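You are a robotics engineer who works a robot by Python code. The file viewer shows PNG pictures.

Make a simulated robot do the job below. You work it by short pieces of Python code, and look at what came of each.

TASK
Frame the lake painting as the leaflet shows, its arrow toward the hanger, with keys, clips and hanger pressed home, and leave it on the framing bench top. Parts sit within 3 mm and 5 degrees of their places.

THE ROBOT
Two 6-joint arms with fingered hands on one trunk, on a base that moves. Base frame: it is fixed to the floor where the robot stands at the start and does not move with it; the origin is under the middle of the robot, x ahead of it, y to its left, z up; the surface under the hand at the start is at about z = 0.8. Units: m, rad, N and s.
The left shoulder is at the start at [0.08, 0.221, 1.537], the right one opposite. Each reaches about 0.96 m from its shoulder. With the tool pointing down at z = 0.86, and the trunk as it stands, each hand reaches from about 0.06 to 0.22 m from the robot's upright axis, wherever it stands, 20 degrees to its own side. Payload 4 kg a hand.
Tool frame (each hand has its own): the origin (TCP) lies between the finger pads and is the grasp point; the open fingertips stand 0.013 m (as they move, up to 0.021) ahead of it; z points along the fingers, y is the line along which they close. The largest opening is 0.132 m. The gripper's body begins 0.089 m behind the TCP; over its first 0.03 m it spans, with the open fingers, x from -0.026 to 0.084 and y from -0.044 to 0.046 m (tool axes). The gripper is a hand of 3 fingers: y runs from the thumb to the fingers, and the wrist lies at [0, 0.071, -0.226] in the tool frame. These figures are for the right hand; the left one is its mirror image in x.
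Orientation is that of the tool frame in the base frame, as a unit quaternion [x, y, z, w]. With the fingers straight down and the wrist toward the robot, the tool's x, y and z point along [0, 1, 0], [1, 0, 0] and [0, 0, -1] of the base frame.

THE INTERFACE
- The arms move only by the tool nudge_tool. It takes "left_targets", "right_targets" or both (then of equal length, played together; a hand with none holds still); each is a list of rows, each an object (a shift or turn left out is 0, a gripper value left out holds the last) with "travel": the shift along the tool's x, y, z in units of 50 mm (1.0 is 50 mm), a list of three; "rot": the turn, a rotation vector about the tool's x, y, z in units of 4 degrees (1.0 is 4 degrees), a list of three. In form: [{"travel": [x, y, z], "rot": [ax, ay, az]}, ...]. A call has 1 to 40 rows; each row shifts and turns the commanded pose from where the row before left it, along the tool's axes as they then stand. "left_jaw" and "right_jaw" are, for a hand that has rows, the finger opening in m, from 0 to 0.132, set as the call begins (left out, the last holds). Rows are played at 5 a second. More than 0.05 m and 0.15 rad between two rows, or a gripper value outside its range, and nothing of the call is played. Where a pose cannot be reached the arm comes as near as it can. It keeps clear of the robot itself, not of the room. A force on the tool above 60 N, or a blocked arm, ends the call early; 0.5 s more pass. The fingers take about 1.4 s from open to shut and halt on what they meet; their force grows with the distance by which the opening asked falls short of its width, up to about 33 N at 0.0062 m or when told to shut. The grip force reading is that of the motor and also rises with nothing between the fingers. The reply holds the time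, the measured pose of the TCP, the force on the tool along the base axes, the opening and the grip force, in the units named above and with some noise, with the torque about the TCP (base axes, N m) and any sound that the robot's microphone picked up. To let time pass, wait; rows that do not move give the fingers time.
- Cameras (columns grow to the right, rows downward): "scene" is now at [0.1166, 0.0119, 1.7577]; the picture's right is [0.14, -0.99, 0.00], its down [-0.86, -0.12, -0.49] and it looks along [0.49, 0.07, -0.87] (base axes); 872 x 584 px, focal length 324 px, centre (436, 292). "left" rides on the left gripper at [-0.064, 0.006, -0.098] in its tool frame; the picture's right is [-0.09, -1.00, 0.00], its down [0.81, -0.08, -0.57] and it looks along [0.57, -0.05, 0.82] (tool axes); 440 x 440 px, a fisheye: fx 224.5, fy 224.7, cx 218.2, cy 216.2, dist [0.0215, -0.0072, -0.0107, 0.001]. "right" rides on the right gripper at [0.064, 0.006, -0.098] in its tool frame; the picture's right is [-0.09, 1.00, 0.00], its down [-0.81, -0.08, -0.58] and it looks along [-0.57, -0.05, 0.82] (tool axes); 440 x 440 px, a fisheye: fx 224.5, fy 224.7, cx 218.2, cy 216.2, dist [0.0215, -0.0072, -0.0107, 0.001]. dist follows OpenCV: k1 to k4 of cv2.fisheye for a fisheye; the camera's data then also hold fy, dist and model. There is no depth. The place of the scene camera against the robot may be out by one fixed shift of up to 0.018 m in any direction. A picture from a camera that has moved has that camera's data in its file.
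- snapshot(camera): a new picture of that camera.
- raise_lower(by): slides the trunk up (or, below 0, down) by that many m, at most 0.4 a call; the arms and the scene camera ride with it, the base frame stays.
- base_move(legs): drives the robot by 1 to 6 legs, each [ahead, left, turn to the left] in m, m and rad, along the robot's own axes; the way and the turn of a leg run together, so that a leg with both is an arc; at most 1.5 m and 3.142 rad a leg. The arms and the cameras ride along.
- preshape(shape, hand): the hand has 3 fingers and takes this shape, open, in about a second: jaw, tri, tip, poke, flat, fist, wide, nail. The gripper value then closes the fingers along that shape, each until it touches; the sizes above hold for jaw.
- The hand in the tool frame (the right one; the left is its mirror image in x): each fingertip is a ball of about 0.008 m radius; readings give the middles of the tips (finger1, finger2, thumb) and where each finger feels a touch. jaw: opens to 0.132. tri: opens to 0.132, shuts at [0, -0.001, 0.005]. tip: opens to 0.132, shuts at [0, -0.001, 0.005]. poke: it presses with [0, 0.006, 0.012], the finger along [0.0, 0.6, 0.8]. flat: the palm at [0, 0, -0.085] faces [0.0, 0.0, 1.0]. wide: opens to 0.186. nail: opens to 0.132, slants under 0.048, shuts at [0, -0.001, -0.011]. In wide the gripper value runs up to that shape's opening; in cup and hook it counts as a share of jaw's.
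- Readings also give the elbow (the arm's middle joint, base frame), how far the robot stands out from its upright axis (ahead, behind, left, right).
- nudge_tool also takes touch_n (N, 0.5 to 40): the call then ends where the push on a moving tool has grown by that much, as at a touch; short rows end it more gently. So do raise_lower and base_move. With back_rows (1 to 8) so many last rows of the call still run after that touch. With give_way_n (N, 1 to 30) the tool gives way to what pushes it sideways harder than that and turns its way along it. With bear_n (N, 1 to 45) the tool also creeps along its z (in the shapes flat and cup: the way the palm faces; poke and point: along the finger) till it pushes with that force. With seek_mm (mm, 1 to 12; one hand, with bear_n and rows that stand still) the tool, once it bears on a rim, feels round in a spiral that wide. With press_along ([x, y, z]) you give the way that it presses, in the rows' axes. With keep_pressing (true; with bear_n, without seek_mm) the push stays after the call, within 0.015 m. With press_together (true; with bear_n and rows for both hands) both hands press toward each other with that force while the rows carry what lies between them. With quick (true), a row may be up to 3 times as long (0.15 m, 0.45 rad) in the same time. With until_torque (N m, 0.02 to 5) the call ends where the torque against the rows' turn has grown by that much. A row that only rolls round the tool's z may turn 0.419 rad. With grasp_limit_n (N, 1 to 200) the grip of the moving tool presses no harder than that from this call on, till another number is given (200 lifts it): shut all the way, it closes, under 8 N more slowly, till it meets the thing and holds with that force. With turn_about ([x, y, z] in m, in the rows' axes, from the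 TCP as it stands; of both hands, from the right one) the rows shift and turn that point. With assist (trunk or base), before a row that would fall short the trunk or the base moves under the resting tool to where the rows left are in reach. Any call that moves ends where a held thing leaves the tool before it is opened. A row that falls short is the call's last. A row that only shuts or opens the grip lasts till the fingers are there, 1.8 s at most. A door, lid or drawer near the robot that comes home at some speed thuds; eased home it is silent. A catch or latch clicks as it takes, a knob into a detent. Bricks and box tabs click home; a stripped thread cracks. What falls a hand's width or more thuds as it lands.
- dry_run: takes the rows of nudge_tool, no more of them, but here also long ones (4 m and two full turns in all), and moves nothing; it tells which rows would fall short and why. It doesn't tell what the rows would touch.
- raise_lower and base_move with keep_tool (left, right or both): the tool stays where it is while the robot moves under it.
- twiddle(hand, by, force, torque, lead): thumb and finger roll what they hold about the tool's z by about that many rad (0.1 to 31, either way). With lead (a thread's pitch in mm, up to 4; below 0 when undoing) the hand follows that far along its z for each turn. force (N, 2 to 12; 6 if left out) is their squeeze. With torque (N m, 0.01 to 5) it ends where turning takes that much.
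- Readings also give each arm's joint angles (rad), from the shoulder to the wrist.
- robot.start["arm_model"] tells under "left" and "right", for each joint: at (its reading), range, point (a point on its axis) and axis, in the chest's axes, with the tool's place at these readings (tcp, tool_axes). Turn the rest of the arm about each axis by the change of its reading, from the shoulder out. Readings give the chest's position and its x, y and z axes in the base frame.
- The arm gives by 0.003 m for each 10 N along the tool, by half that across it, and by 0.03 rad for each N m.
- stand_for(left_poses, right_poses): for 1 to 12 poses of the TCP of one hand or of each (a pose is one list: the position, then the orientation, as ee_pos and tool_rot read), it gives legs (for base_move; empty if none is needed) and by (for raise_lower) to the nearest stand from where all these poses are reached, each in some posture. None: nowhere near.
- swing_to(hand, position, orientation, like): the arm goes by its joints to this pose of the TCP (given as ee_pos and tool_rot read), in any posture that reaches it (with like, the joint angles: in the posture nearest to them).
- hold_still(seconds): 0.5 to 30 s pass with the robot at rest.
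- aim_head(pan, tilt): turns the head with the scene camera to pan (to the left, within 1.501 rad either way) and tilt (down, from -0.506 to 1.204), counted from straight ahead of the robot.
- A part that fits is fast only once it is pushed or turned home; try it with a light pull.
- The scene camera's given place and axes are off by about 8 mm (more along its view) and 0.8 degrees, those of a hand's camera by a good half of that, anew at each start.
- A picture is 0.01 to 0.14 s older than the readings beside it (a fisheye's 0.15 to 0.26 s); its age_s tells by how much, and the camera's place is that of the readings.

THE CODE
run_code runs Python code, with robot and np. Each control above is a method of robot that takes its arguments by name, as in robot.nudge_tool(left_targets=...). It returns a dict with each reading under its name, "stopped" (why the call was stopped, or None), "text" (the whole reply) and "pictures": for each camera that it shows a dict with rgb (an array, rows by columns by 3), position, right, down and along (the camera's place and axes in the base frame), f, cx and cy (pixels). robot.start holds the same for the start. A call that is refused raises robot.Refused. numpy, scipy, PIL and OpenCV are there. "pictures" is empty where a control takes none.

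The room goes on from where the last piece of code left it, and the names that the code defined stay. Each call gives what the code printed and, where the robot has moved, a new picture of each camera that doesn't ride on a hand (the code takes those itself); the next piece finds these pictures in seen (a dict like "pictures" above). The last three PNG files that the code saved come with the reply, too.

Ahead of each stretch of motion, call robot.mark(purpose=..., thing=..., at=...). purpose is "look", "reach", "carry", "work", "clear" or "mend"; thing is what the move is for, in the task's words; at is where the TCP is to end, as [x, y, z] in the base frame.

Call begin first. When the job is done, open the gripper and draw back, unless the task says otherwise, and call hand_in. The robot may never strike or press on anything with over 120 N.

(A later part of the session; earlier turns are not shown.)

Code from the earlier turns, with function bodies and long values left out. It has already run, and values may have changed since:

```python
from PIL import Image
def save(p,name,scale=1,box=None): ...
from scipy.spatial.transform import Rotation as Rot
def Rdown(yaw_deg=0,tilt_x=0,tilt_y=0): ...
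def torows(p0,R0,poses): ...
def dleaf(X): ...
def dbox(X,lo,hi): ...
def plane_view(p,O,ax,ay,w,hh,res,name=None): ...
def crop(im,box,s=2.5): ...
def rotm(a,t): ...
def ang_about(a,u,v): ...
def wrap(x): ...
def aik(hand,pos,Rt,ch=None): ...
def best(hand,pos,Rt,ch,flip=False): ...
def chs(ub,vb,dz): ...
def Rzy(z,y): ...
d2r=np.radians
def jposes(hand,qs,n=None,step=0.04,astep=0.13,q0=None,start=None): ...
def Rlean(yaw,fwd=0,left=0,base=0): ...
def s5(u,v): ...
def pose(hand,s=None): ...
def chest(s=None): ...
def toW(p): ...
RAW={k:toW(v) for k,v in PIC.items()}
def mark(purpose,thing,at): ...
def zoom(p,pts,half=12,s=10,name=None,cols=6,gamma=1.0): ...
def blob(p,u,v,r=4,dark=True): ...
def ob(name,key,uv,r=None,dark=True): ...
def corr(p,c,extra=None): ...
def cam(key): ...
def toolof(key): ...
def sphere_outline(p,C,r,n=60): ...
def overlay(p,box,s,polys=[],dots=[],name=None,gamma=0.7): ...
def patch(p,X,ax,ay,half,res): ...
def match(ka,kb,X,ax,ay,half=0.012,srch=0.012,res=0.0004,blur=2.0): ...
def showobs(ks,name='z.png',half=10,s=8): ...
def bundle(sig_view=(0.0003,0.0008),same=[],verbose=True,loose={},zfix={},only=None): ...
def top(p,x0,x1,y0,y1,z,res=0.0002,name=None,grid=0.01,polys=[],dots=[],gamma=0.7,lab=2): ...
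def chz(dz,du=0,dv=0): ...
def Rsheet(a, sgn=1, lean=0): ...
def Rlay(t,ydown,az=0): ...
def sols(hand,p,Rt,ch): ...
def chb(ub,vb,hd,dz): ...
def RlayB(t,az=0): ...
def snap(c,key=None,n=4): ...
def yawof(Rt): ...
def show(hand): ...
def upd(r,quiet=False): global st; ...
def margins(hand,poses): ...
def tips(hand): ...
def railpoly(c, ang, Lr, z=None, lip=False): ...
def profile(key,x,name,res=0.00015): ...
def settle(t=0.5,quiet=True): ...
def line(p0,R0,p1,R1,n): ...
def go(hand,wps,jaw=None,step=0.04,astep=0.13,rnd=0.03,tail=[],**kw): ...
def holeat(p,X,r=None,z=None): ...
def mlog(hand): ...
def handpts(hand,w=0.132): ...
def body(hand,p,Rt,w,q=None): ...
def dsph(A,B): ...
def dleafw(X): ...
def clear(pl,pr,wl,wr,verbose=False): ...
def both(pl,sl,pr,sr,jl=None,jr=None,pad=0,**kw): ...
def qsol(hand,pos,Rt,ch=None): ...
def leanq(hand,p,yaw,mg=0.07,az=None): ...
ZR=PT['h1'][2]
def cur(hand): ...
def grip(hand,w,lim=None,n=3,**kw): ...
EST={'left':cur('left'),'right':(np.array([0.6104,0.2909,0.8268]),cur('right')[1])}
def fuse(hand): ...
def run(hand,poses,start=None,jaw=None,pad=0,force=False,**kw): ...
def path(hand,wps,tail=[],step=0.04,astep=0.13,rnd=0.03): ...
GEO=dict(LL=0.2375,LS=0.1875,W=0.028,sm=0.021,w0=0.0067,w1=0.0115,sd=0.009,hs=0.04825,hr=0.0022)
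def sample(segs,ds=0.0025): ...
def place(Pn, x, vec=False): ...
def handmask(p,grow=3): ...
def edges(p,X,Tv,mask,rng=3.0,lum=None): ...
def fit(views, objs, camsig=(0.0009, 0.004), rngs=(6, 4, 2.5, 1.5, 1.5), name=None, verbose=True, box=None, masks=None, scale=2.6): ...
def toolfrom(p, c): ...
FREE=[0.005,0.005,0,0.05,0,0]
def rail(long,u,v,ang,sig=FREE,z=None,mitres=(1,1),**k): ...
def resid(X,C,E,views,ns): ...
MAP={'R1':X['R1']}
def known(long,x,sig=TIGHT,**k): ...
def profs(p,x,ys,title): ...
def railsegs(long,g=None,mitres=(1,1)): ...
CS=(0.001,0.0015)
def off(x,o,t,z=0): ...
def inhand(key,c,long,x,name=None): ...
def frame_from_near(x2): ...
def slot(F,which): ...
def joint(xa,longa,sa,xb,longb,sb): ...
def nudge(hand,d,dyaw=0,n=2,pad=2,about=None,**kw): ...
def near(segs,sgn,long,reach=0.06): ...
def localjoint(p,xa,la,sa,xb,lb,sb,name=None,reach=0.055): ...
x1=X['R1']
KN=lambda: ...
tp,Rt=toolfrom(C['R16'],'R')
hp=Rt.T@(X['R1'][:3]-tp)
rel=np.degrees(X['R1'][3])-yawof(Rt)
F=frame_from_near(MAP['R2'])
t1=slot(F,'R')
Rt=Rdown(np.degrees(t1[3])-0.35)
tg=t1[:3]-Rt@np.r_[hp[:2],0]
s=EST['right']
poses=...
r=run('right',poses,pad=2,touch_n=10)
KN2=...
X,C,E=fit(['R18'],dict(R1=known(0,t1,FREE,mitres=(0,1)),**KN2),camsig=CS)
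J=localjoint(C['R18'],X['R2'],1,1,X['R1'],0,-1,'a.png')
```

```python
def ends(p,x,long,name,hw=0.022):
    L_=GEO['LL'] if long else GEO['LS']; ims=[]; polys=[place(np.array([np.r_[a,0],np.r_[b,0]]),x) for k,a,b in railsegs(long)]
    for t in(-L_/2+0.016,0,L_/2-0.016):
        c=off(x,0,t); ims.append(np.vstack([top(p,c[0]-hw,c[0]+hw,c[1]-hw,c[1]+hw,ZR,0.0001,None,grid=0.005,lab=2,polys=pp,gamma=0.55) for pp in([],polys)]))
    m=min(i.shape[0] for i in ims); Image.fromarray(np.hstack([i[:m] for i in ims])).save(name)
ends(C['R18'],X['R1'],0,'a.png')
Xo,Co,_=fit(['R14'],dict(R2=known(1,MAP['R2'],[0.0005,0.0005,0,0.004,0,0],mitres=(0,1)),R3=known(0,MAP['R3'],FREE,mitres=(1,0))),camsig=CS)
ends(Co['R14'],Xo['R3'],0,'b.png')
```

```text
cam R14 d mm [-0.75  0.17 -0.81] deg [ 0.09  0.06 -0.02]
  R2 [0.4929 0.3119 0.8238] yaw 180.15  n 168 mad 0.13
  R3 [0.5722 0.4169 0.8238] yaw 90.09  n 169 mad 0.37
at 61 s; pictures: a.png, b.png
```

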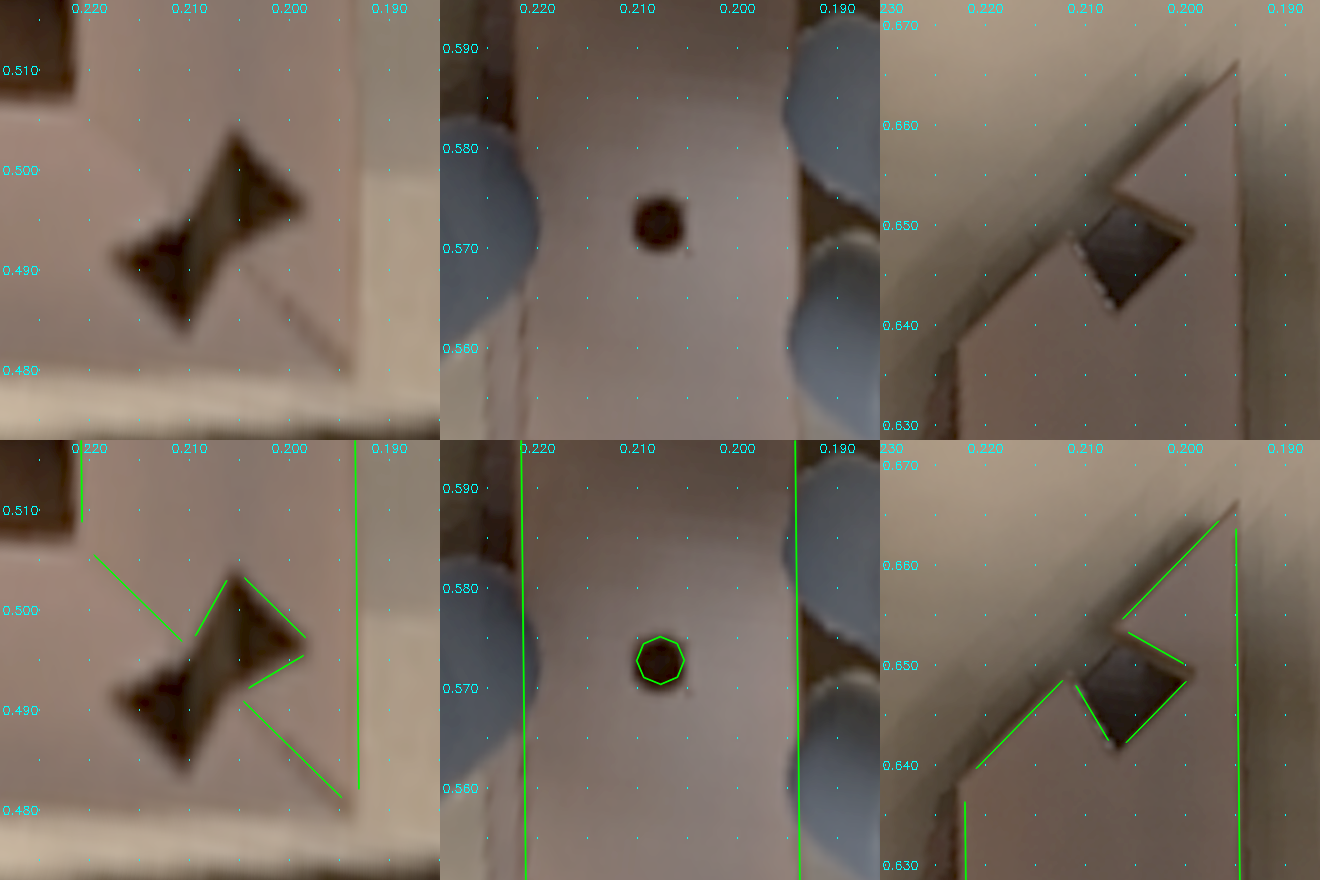

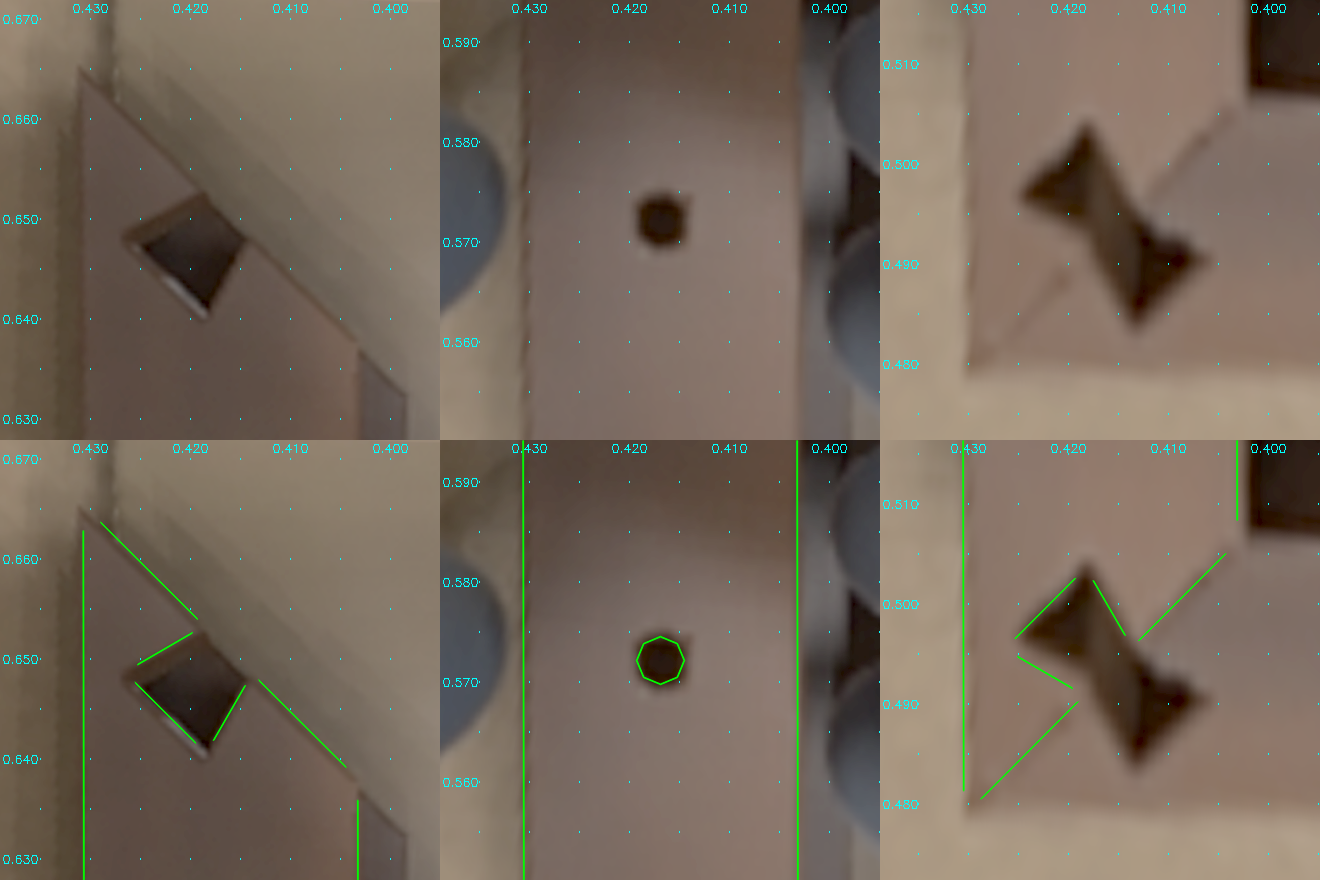

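```python
y0=yawof(cur('right')[1])
nudge('right',(-0.15,0.1,-0.4),-0.4,n=2,about=J['c'])
snap('right','R19',8); print('yaw change',yawof(cur('right')[1])-y0)
X,C,E=fit(['R19'],dict(R1=known(0,t1,FREE,mitres=(0,1)),**KN2),camsig=CS)
J=localjoint(C['R19'],X['R2'],1,1,X['R1'],0,-1); ends(C['R19'],X['R1'],0,'a.png')
```

```text
t 61.6 stopped None rows 4 margin 0.631
  | right_touch: [[0.0112, 0.0131, 0.0048], [-0.0126, 0.0138, 0.0045], [0.0002, -0.0137, 0.0036]]
right pos [0.5736 0.2065 0.8273] yaw -90.53 z [ 0.0035 -0.0082 -1.    ] F [-0.2 -0.1  0.7] T [-0.01  0.    0.  ] w 0.0246 g 8.2 q [-0.42  0.03  1.43  0.67 -1.22  1.83]
   fused [0.5741 0.2058 0.8268] err mm [2.4 0.1 1.5] deg [-0.18  0.14 -0.1 ]
yaw change -0.5323993819178412
 cam R19 d mm [-1.94  0.81 -0.24] deg [0.25 0.06 0.05]
  R1 [0.5729 0.2074 0.8238] yaw -89.61  n 154 mad 0.46
  R2 [0.4927 0.312  0.8238] yaw 180.13  n 160 mad 0.13
  R3 [0.5721 0.4158 0.8238] yaw 90.15  n 59 mad 0.14
local joint: centre [0.4938 0.2079] d [ 0.05 -0.56] gap 0.43 slide -0.36 ang 0.28 npts [45, 44]
at 62 s; pictures: scene, a.png
```

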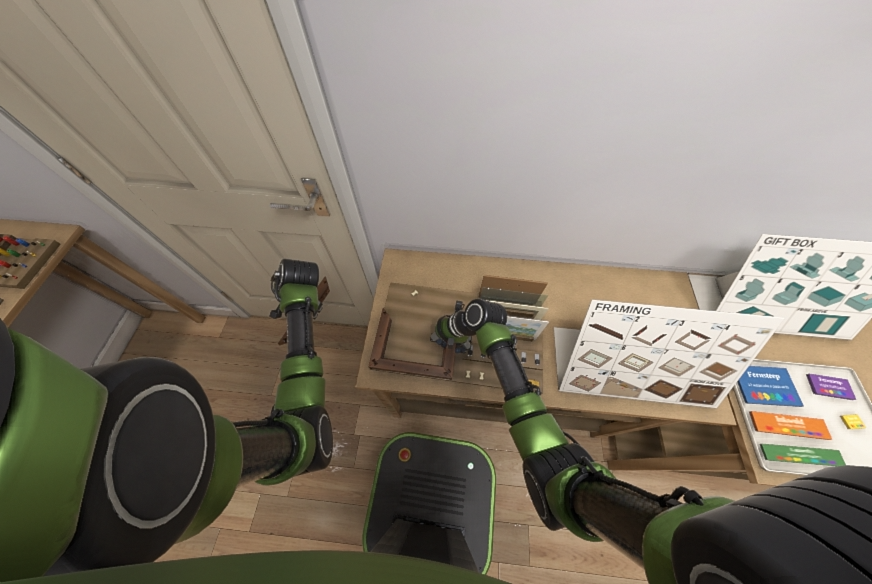

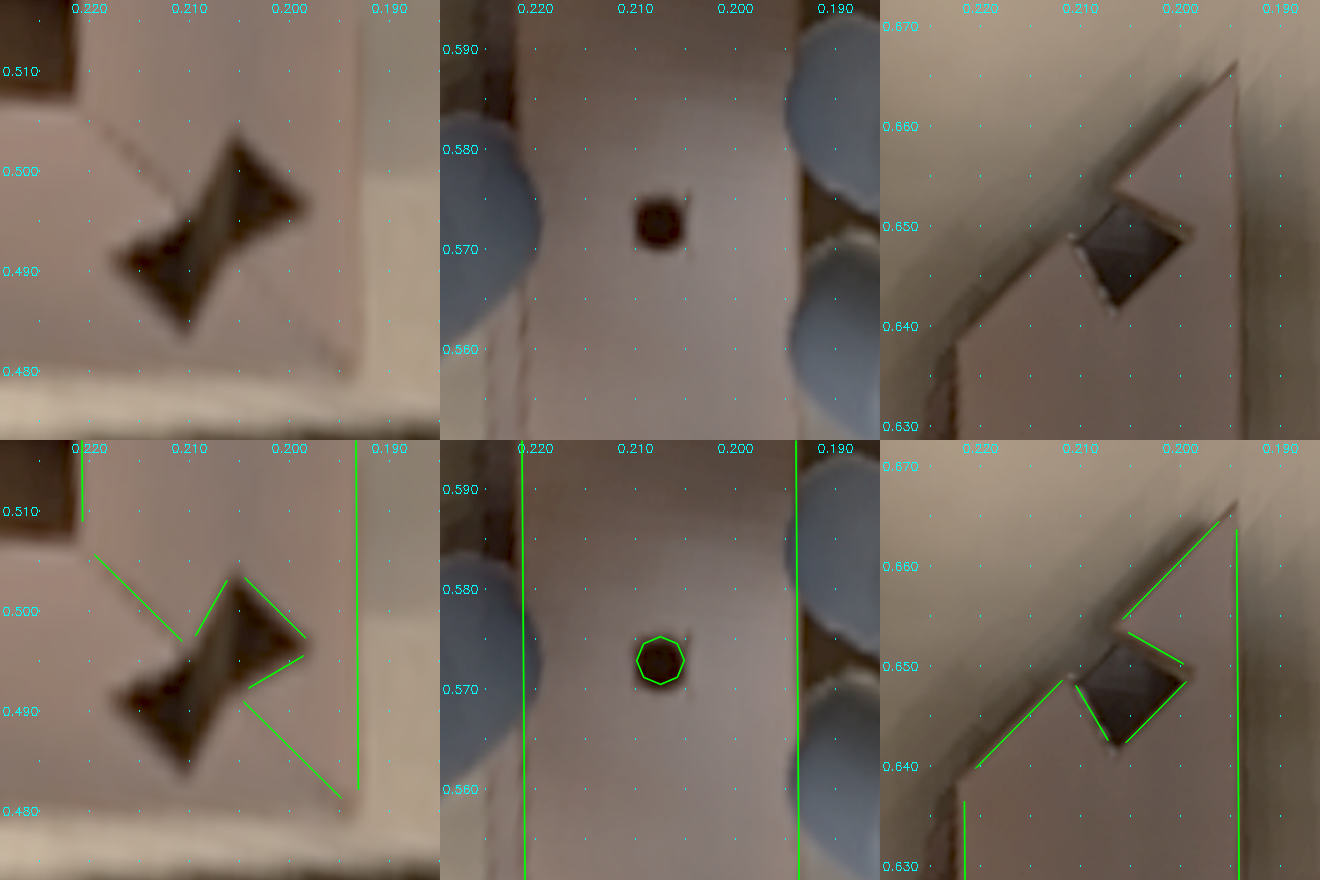

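```python
mark('clear','right short frame rail',EST['right'][0]+[0,0,0.03])
grip('right',0.034,n=2)
snap('right','R20',8)
X,C,E=fit(['R20'],dict(R1=known(0,X['R1'],FREE,mitres=(0,1)),**KN2),camsig=CS)
J=localjoint(C['R20'],X['R2'],1,1,X['R1'],0,-1); ends(C['R20'],X['R1'],0,'a.png')
```

```text
t 62.8 stopped None
  | left_touch: [[-0.0119, 0.0181, 0.0112], [0.0113, 0.0175, 0.0115], [0.0003, -0.0149, 0.0036]]
right pos [0.5735 0.2069 0.8254] yaw -90.64 z [ 0.0016 -0.0061 -1.    ] F [-0.7 -0.2  0.3] T [ 0.01 -0.01  0.  ] w 0.0334 g 0.0 q [-0.42  0.03  1.43  0.67 -1.21  1.83]
   tips [[0.012, 0.0255, 0.0055], [-0.0134, 0.0249, 0.005], [0.0003, -0.026, 0.0044]]
 cam R20 d mm [-1.17 -0.37 -0.93] deg [0.2  0.07 0.05]
  R1 [0.5726 0.2076 0.8238] yaw -89.56  n 175 mad 0.55
  R2 [0.4925 0.3121 0.8238] yaw 180.21  n 159 mad 0.15
  R3 [0.5721 0.4159 0.8238] yaw 90.15  n 56 mad 0.12
local joint: centre [0.4936 0.208 ] d [-0.08 -0.72] gap 0.45 slide -0.56 ang 0.28 npts [45, 44]
at 63 s; pictures: scene, a.png
```

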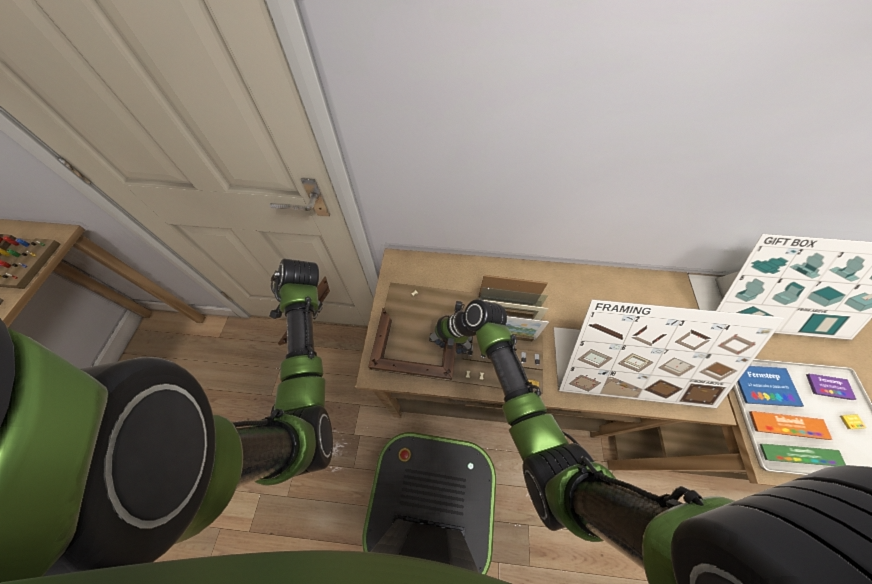

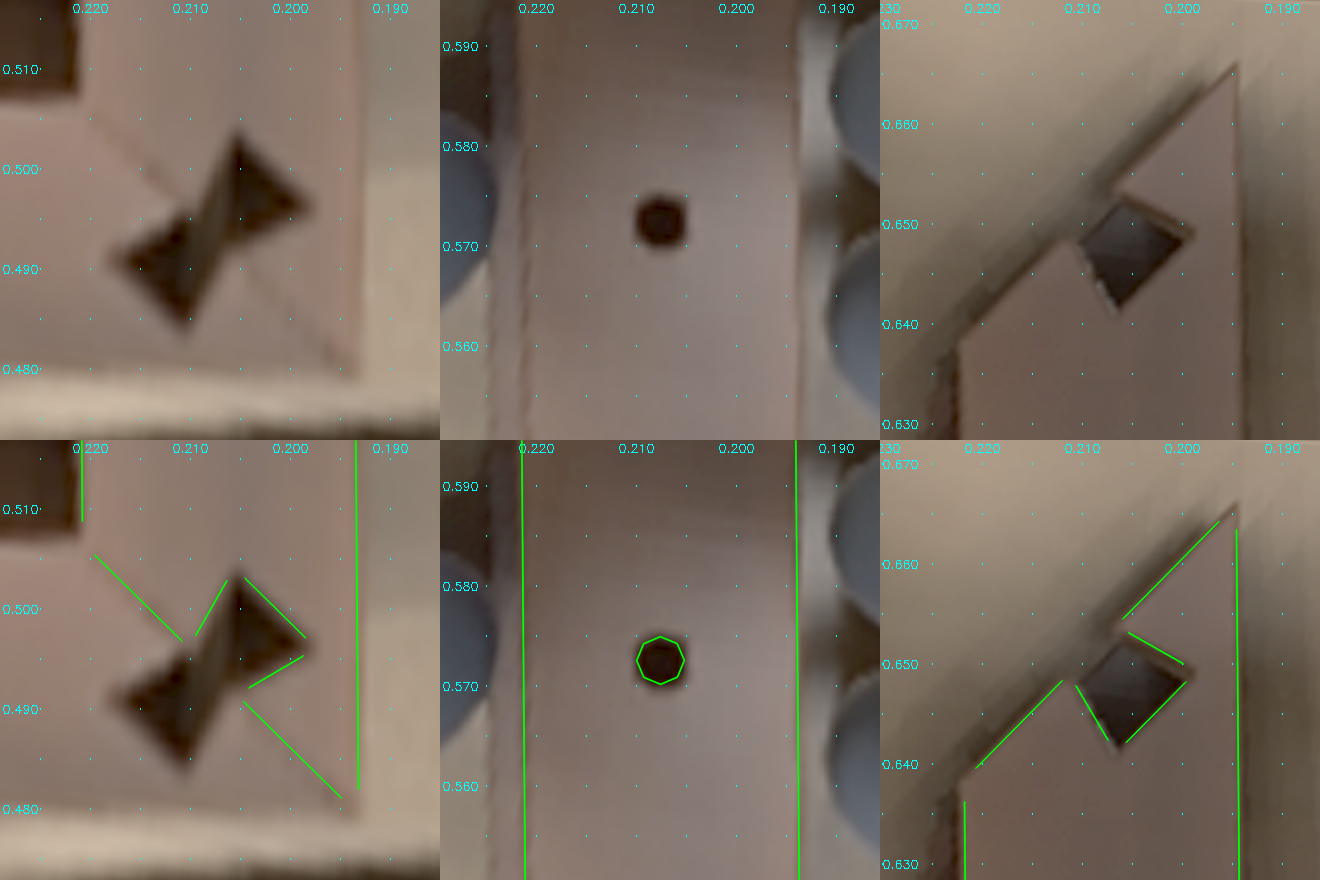

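```python
MAP['R1']=X['R1']; MAP['R2']=X['R2']; tp,Rt=toolfrom(C['R20'],'R'); EST['right']=(tp,EST['right'][1])
EST['left']=fuse('left')
sr=EST['right']; sl=EST['left']
pr=path('right',[(sr[0]+[0,0,0.045],sr[1]),((0.52,0.15,0.885),Rdown(-90)),((0.525,0.012,0.885),Rdown(-90))],rnd=0.01,step=0.022)
pl=path('left',[((0.66,0.48,0.90),Rdown(-140)),((0.685,0.315,0.895),Rdown(-180))],rnd=0.05,step=0.03,astep=0.11)
pl=[sl]*6+pl; n=max(len(pl),len(pr)); pr+=[pr[-1]]*(n-len(pr)); pl+=[pl[-1]]*(n-len(pl))
o=clear(pl,pr,0.028,0.034); print(n,margins('left',pl),margins('right',pr))
def both(pl,pr,jl=None,jr=None,pad=0,**kw):
    sl,sr=EST['left'],EST['right']; ml,mr=margins('left',pl),margins('right',pr)
    if min(ml[0],mr[0])<0 or max(ml[1],mr[1])>0.8: raise RuntimeError(str((ml,mr)))
    z=[{'travel':[0,0,0]}]*pad; a=dict(left_targets=torows(*sl,pl)+z,right_targets=torows(*sr,pr)+z)
    if jl is not None: a['left_jaw']=float(jl)
    if jr is not None: a['right_jaw']=float(jr)
    r=upd(robot.nudge_tool(**a,**kw))
    for hd,pp in(('left',pl),('right',pr)):
        show(hd); p,Rt=fuse(hd); print('   fused',p,'err mm',((p-pp[-1][0])*1e3).round(1),'deg',np.degrees(Rot.from_matrix(Rt@pp[-1][1].T).as_rotvec()).round(2))
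        EST[hd]=(p if r['stopped'] else 0.7*p+0.3*pp[-1][0],Rt)
    return r
if o[0]>0.04 and o[1:4].min()>0.012:
    mark('carry','last long frame rail',pl[-1][0])
    both(pl,pr,pad=2)
    snap('left','L8',8); snap('right','R21',6)
    X,C,E=fit(['L8'],dict(R1=known(0,MAP['R1'],[0.001,0.001,0,0.005,0,0],mitres=(0,1)),R2=known(1,MAP['R2'],[0.0004,0.0004,0,0.002,0,0],mitres=(0,0)),R3=known(0,MAP['R3'],[0.001,0.001,0,0.005,0,0],mitres=(1,0))),camsig=CS,name='a.png',rngs=(9,6,4,2.5,1.5,1.5))
    save(RAW['R21'],'r.png',2.5)
```

```text
clear: arms 0.220 sheetsL 0.140 sheetsR 0.028 leaflet 0.054 lowL 0.869 lowR 0.833
18 (0.184, 0.08) (0.301, 0.07)
t 67.6 stopped None
  | left_touch: [[-0.0106, 0.0185, 0.0107], [0.0123, 0.0177, 0.0107], [-0.0002, -0.0144, 0.0039]]
left pos [0.6833 0.3138 0.8962] yaw 179.89 z [ 0.0025 -0.0058 -1.    ] F [ 0.2  0.1 -1.3] T [0.01 0.01 0.01] w 0.0265 g 10.2 q [-0.26  0.06  1.6  -0.2  -0.98 -2.82]
   fused [0.6835 0.3144 0.8964] err mm [-1.5 -0.6  1.4] deg [-0.34 -0.18 -0.14]
right pos [0.5261 0.0094 0.8844] yaw -90.06 z [-0.0039  0.0022 -1.    ] F [-0.4 -0.3 -0.2] T [ 0.01 -0.01 -0.01] w 0.0335 g 0.0 q [ 0.13 -0.19  1.83  0.7  -1.71  1.52]
   fused [0.5259 0.0091 0.8845] err mm [ 0.9 -2.9 -0.5] deg [ 0.21  0.23 -0.12]
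 cam L8 d mm [-1.68 -1.69 -0.12] deg [-0.   -0.03  0.05]
  R1 [0.5727 0.2076 0.8238] yaw -89.32  n 46 mad 0.17
  R2 [0.4926 0.3122 0.8238] yaw 180.10  n 162 mad 0.16
  R3 [0.5726 0.4168 0.8238] yaw 90.34  n 89 mad 0.11
at 68 s; pictures: scene, a.png, r.png
```

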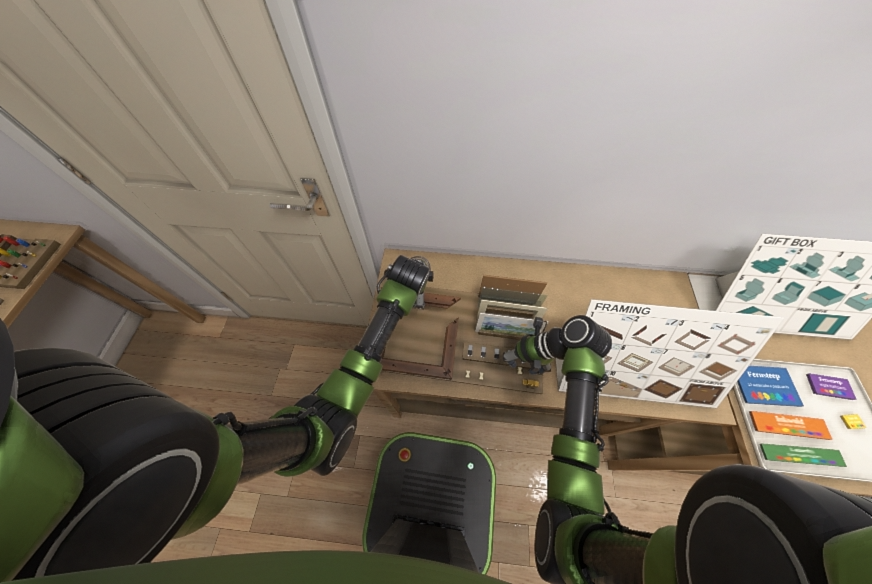

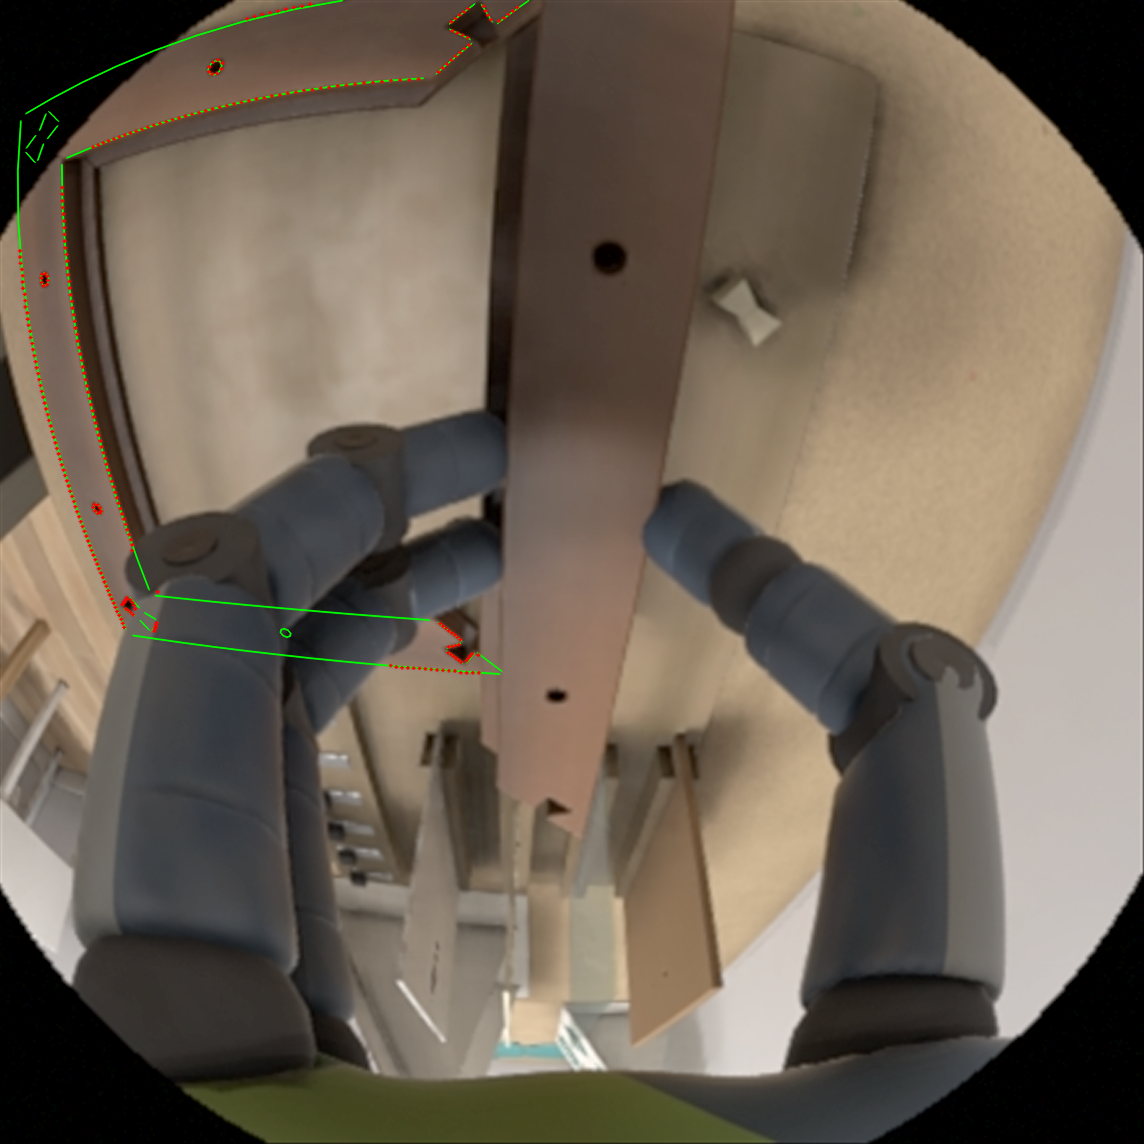

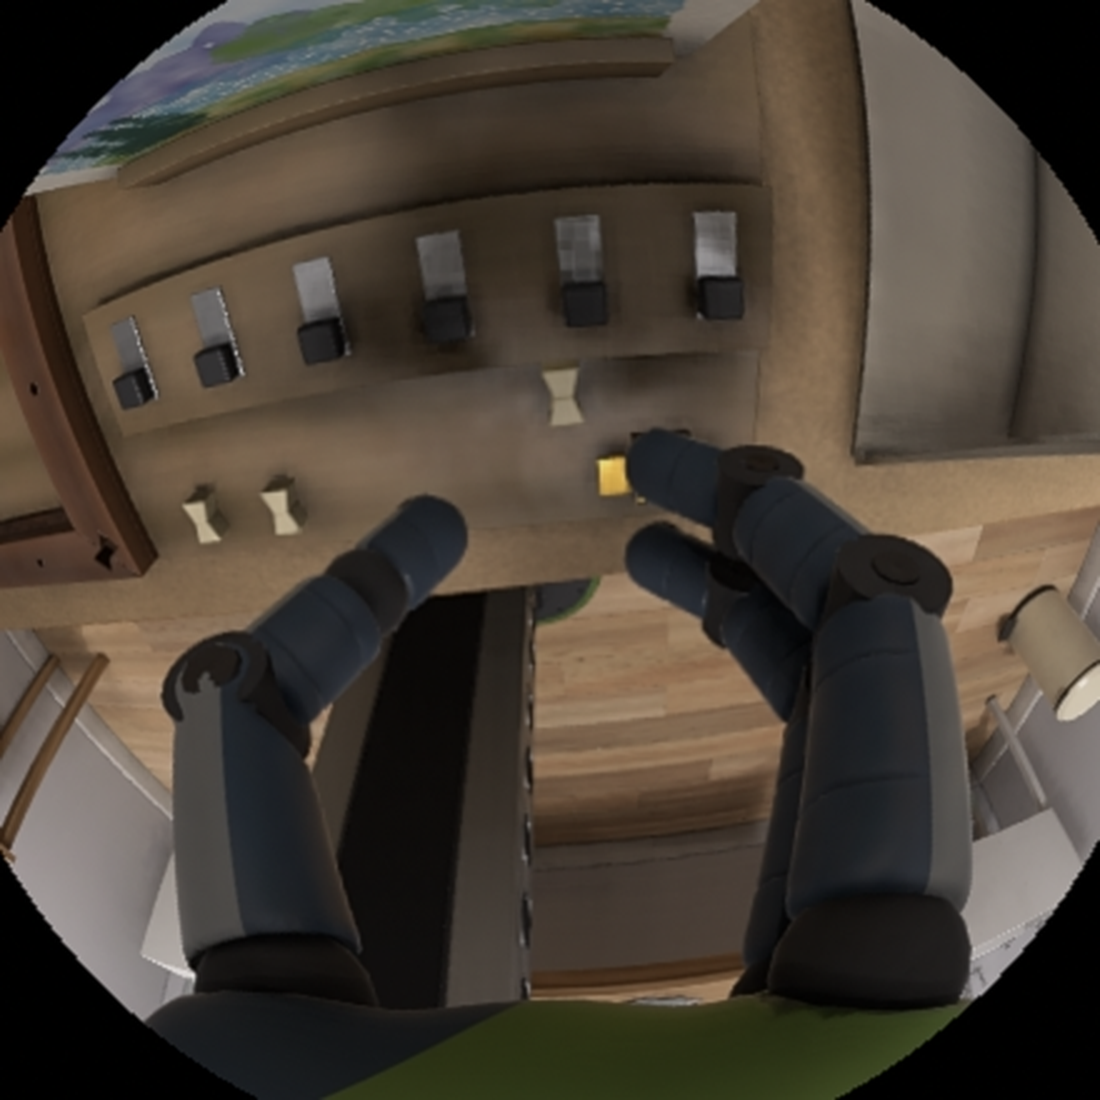

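```python
tp,Rt=toolfrom(C['L8'],'L'); print(tp,EST['left'][0]); EST['left']=(0.6*tp+0.4*EST['left'][0],EST['left'][1])
MAP['R3']=(X['R3']+MAP['R3'])/2; MAP['R1'][3]=d2r(-89.5)
t4=np.array([0.6523,0.3127,ZR,d2r(0.12),0,0])
Rt=Rdown(np.degrees(t4[3])-179.6); tg=t4[:3]-Rt@[-0.001,-0.0011,0]; tg[2]=0.8245; print(tg)
mark('carry','last long frame rail',tg)
poses=path('left',[(tg+[0.008,0,0.02],Rt)],[(tg+[0.004,0,0.004],Rt,2),(tg+[0.0035,0,-0.0005],Rt,2)],step=0.022)
r=run('left',poses,pad=2,touch_n=8)
snap('left','L9',8)
KN3=lambda: dict(R1=known(0,MAP['R1'],[0.0003,0.0003,0,0.002,0,0],mitres=(0,0)),R2=known(1,MAP['R2'],[0.0003,0.0003,0,0.002,0,0],mitres=(0,0)))
X,C,E=fit(['L9'],dict(R4=known(1,t4+[0.0035,0,0.0005,0,0,0],[0.005,0.005,0.001,0.05,0.003,0.03]),**KN3()),camsig=CS,name='b.png',rngs=(9,6,4,2.5,1.5,1.5))
tp,Rt=toolfrom(C['L9'],'L'); print(tp,yawof(Rt),EST['left'][0])
J=localjoint(C['L9'],X['R1'],0,1,X['R4']*[1,1,0,1,0,0]+[0,0,ZR,0,0,0],1,-1,'a.png')
```

```text
[0.6821 0.3133 0.8964] [0.6839 0.3146 0.896 ]
[0.6512 0.3117 0.8245]
t 71.5 stopped None rows 9 margin 0.2
  | left_touch: [[-0.0111, 0.0182, 0.0119], [0.0127, 0.0175, 0.0105], [0.0004, -0.0144, 0.0043]]
left pos [0.6556 0.3128 0.8267] yaw -179.63 z [ 0.0002  0.0028 -1.    ] F [-0.8 -0.3  3. ] T [ 0.02  0.04 -0.02] w 0.0264 g 9.7 q [-0.29  0.02  1.44 -0.27 -0.8  -2.72]
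   fused [0.6554 0.3139 0.8266] err mm [0.7 2.2 2.6] deg [ 0.09 -0.02 -0.05]
 cam L9 d mm [-1.24 -1.4  -0.95] deg [0.07 0.   0.03]
  R4 [0.655  0.3152 0.8253] yaw 0.19 roll 0.08 pitch -1.29 n 179 mad 0.36
  R1 [0.5727 0.2077 0.8238] yaw -89.50  n 72 mad 0.27
  R2 [0.4926 0.3121 0.8238] yaw 180.16  n 82 mad 0.12
[0.6539 0.3136 0.8255] -179.40845186889243 [0.6551 0.3128 0.8253]
local joint: centre [0.6531 0.2091] d [ 3.27 -0.42] gap 2.01 slide -2.63 ang -0.25 npts [44, 44]
at 71 s; pictures: scene, b.png, a.png
```

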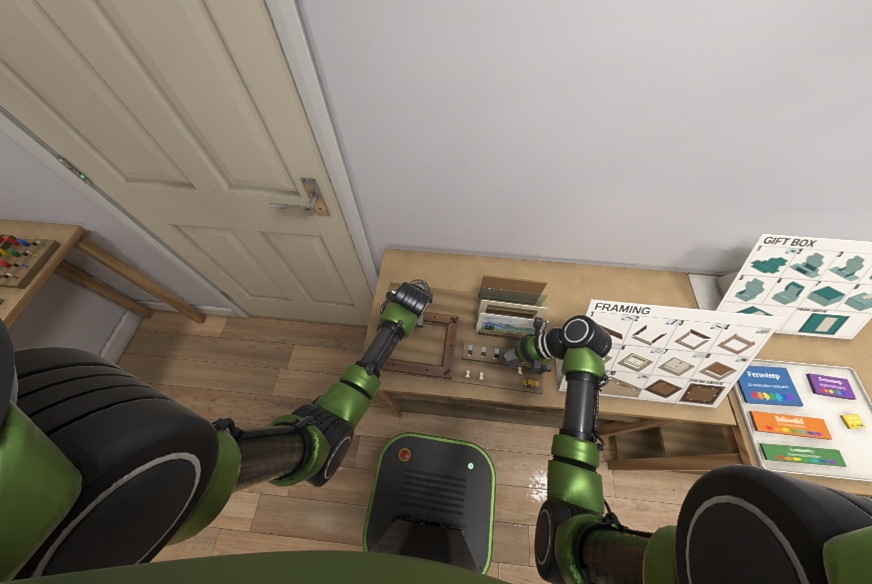

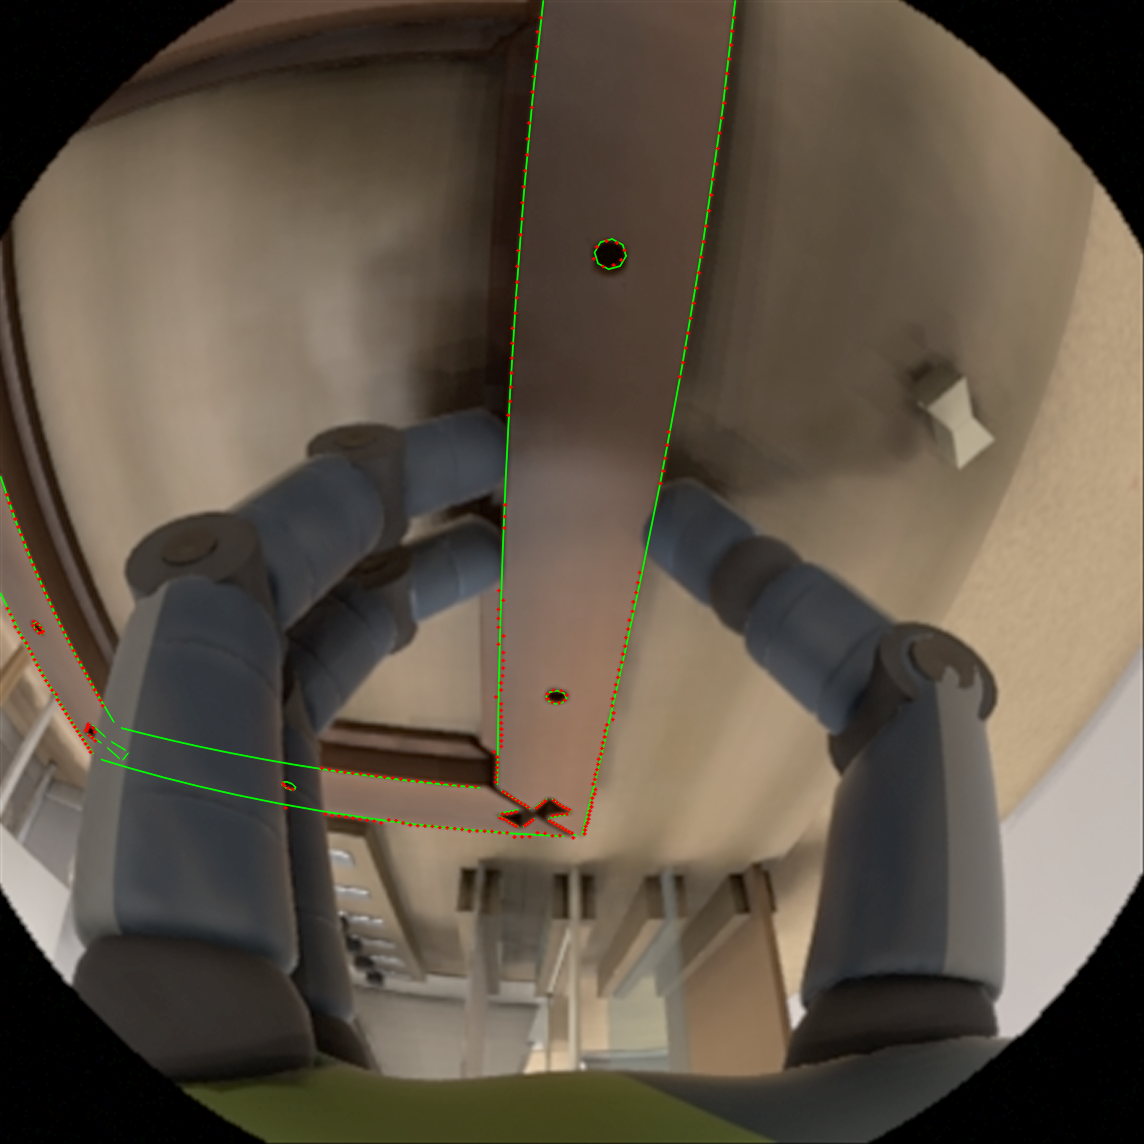

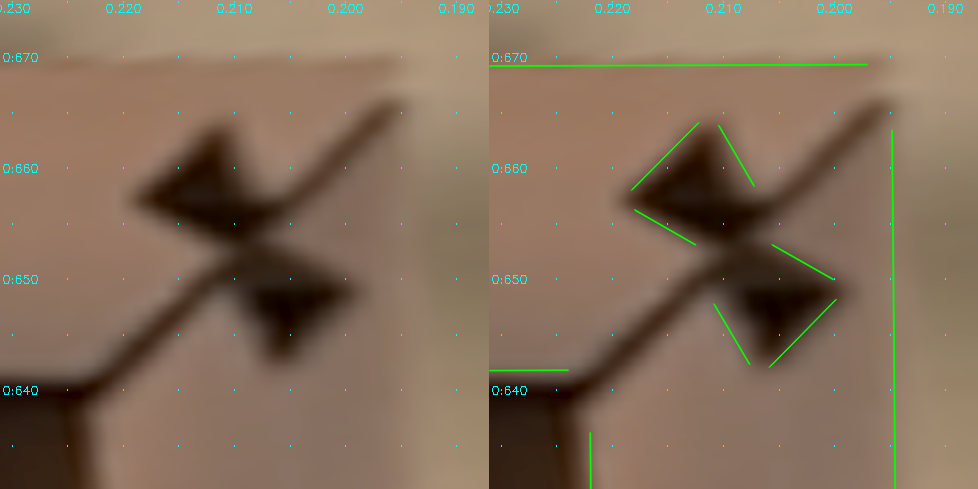

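```python
def R3in(sig=[0.0003,0.0003,0,0.002,0,0]):
    o=known(0,MAP['R3'],sig); o['segs']=[s for s in o['segs'] if s[0]=='inner']; return o
X,C,E=fit(['L9'],dict(R4=known(1,X['R4'],[0.005,0.005,0.001,0.05,0.01,0.03]),R3=R3in(),**KN3()),camsig=CS,name='b.png',rngs=(6,4,2.5,1.5,1.5),box=(60,0,340,140),scale=4.5)
p=C['L9']; print(holeat(p,off(X['R4'],0,0.04825),z=ZR+0.0008)[0],holeat(p,off(X['R4'],0,-0.04825),z=ZR+0.0008)[0])
a=top(p,0.60,0.68,0.355,0.415,ZR,0.00012,None,grid=0.005,lab=2,gamma=0.5); b=top(p,0.60,0.68,0.355,0.415,ZR-0.0105,0.00012,None,grid=0.005,lab=2,gamma=0.5)
Image.fromarray(np.hstack([a,b])).save('a.png')
```

```text
cam L9 d mm [-1.33 -1.66 -1.05] deg [0.08 0.01 0.02]
  R4 [0.6549 0.3149 0.8253] yaw 0.19 roll 0.13 pitch -1.28 n 179 mad 0.36
  R3 [0.5722 0.4164 0.8238] yaw 90.25  n 12 mad 0.10
  R1 [0.5726 0.2077 0.8238] yaw -89.50  n 72 mad 0.26
  R2 [0.4926 0.3121 0.8238] yaw 180.17  n 82 mad 0.12
[0.6547 0.3626 0.8246] [0.6551 0.2665 0.8246]
at 71 s; pictures: b.png, a.png
```

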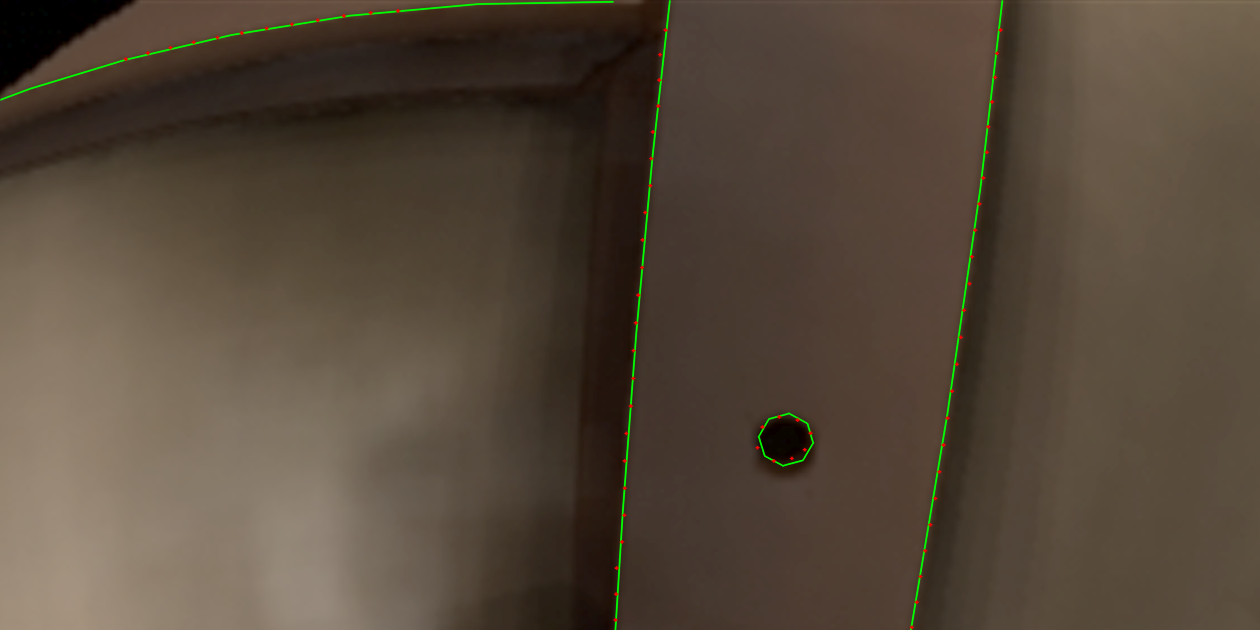

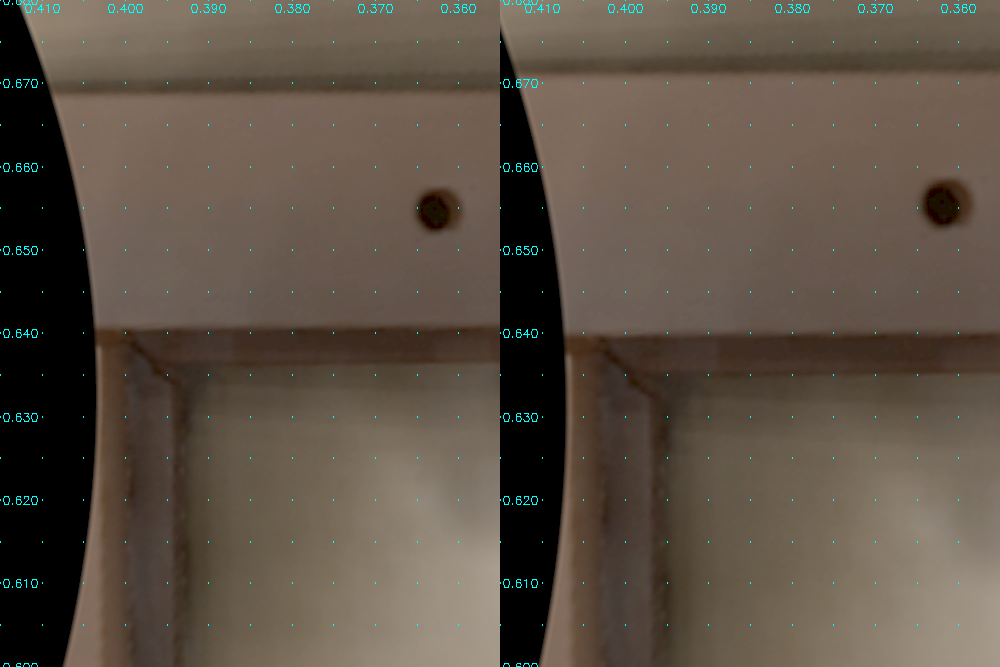

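```python
mark('work','last long frame rail',EST['left'][0]+[-0.0027,-0.0017,0])
s=EST['left']; Rz=Rot.from_euler('z',-0.05,degrees=True).as_matrix()
poses=path('left',[],[(s[0]+[-0.0006,-0.0017,0.0003],Rz@s[1],2),(s[0]+[-0.0028,-0.0017,0.0],Rz@s[1],3)])
r=run('left',poses,pad=2)
snap('left','L10',8)
X,C,E=fit(['L10'],dict(R4=known(1,t4+[0,0,0.0012,0,0,0],[0.005,0.005,0.001,0.05,0.01,0.03],mitres=(0,0)),R3=R3in(),**KN3()),camsig=CS)
p=C['L10']; print(holeat(p,off(X['R4'],0,0.04825),z=ZR+0.0008)[0])
J=localjoint(p,X['R1'],0,1,X['R4']*[1,1,0,1,0,0]+[0,-0.0015,ZR,0,0,0],1,-1)
a=top(p,0.62,0.664,0.365,0.409,ZR,0.00009,None,grid=0.005,lab=2,gamma=0.5); Image.fromarray(np.hstack([a[:488],J['im'][:488]])).save('a.png')
```

```text
t 72.9 stopped None rows 7 margin 0.283
  | left_touch: [[-0.0108, 0.0189, 0.0114], [0.0123, 0.0173, 0.0109], [0.0004, -0.0154, 0.0036]]
left pos [0.6536 0.3119 0.8273] yaw -179.63 z [ 0.0015  0.0013 -1.    ] F [ 1.8 -0.1  4.4] T [ 0.02  0.1  -0.02] w 0.0265 g 10.5 q [-0.3   0.02  1.44 -0.28 -0.8  -2.71]
   fused [0.654  0.3121 0.8264] err mm [1.8 0.9 1. ] deg [ 0.02 -0.08 -0.03]
 cam L10 d mm [-2.08 -0.58 -0.06] deg [0.09 0.04 0.01]
  R4 [0.6534 0.3133 0.8255] yaw -0.17 roll 0.32 pitch -0.79 n 160 mad 0.32
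  R3 [0.5722 0.4164 0.8238] yaw 90.24  n 8 mad 0.14
  R1 [0.5725 0.2077 0.8238] yaw -89.49  n 69 mad 0.31
  R2 [0.4928 0.312  0.8238] yaw 180.19  n 80 mad 0.13
[0.6536 0.3611 0.8246]
local joint: centre [0.6519 0.2083] d [ 1.04 -2.06] gap -0.71 slide -2.19 ang -0.62 npts [42, 44]
at 73 s; pictures: scene, a.png
```

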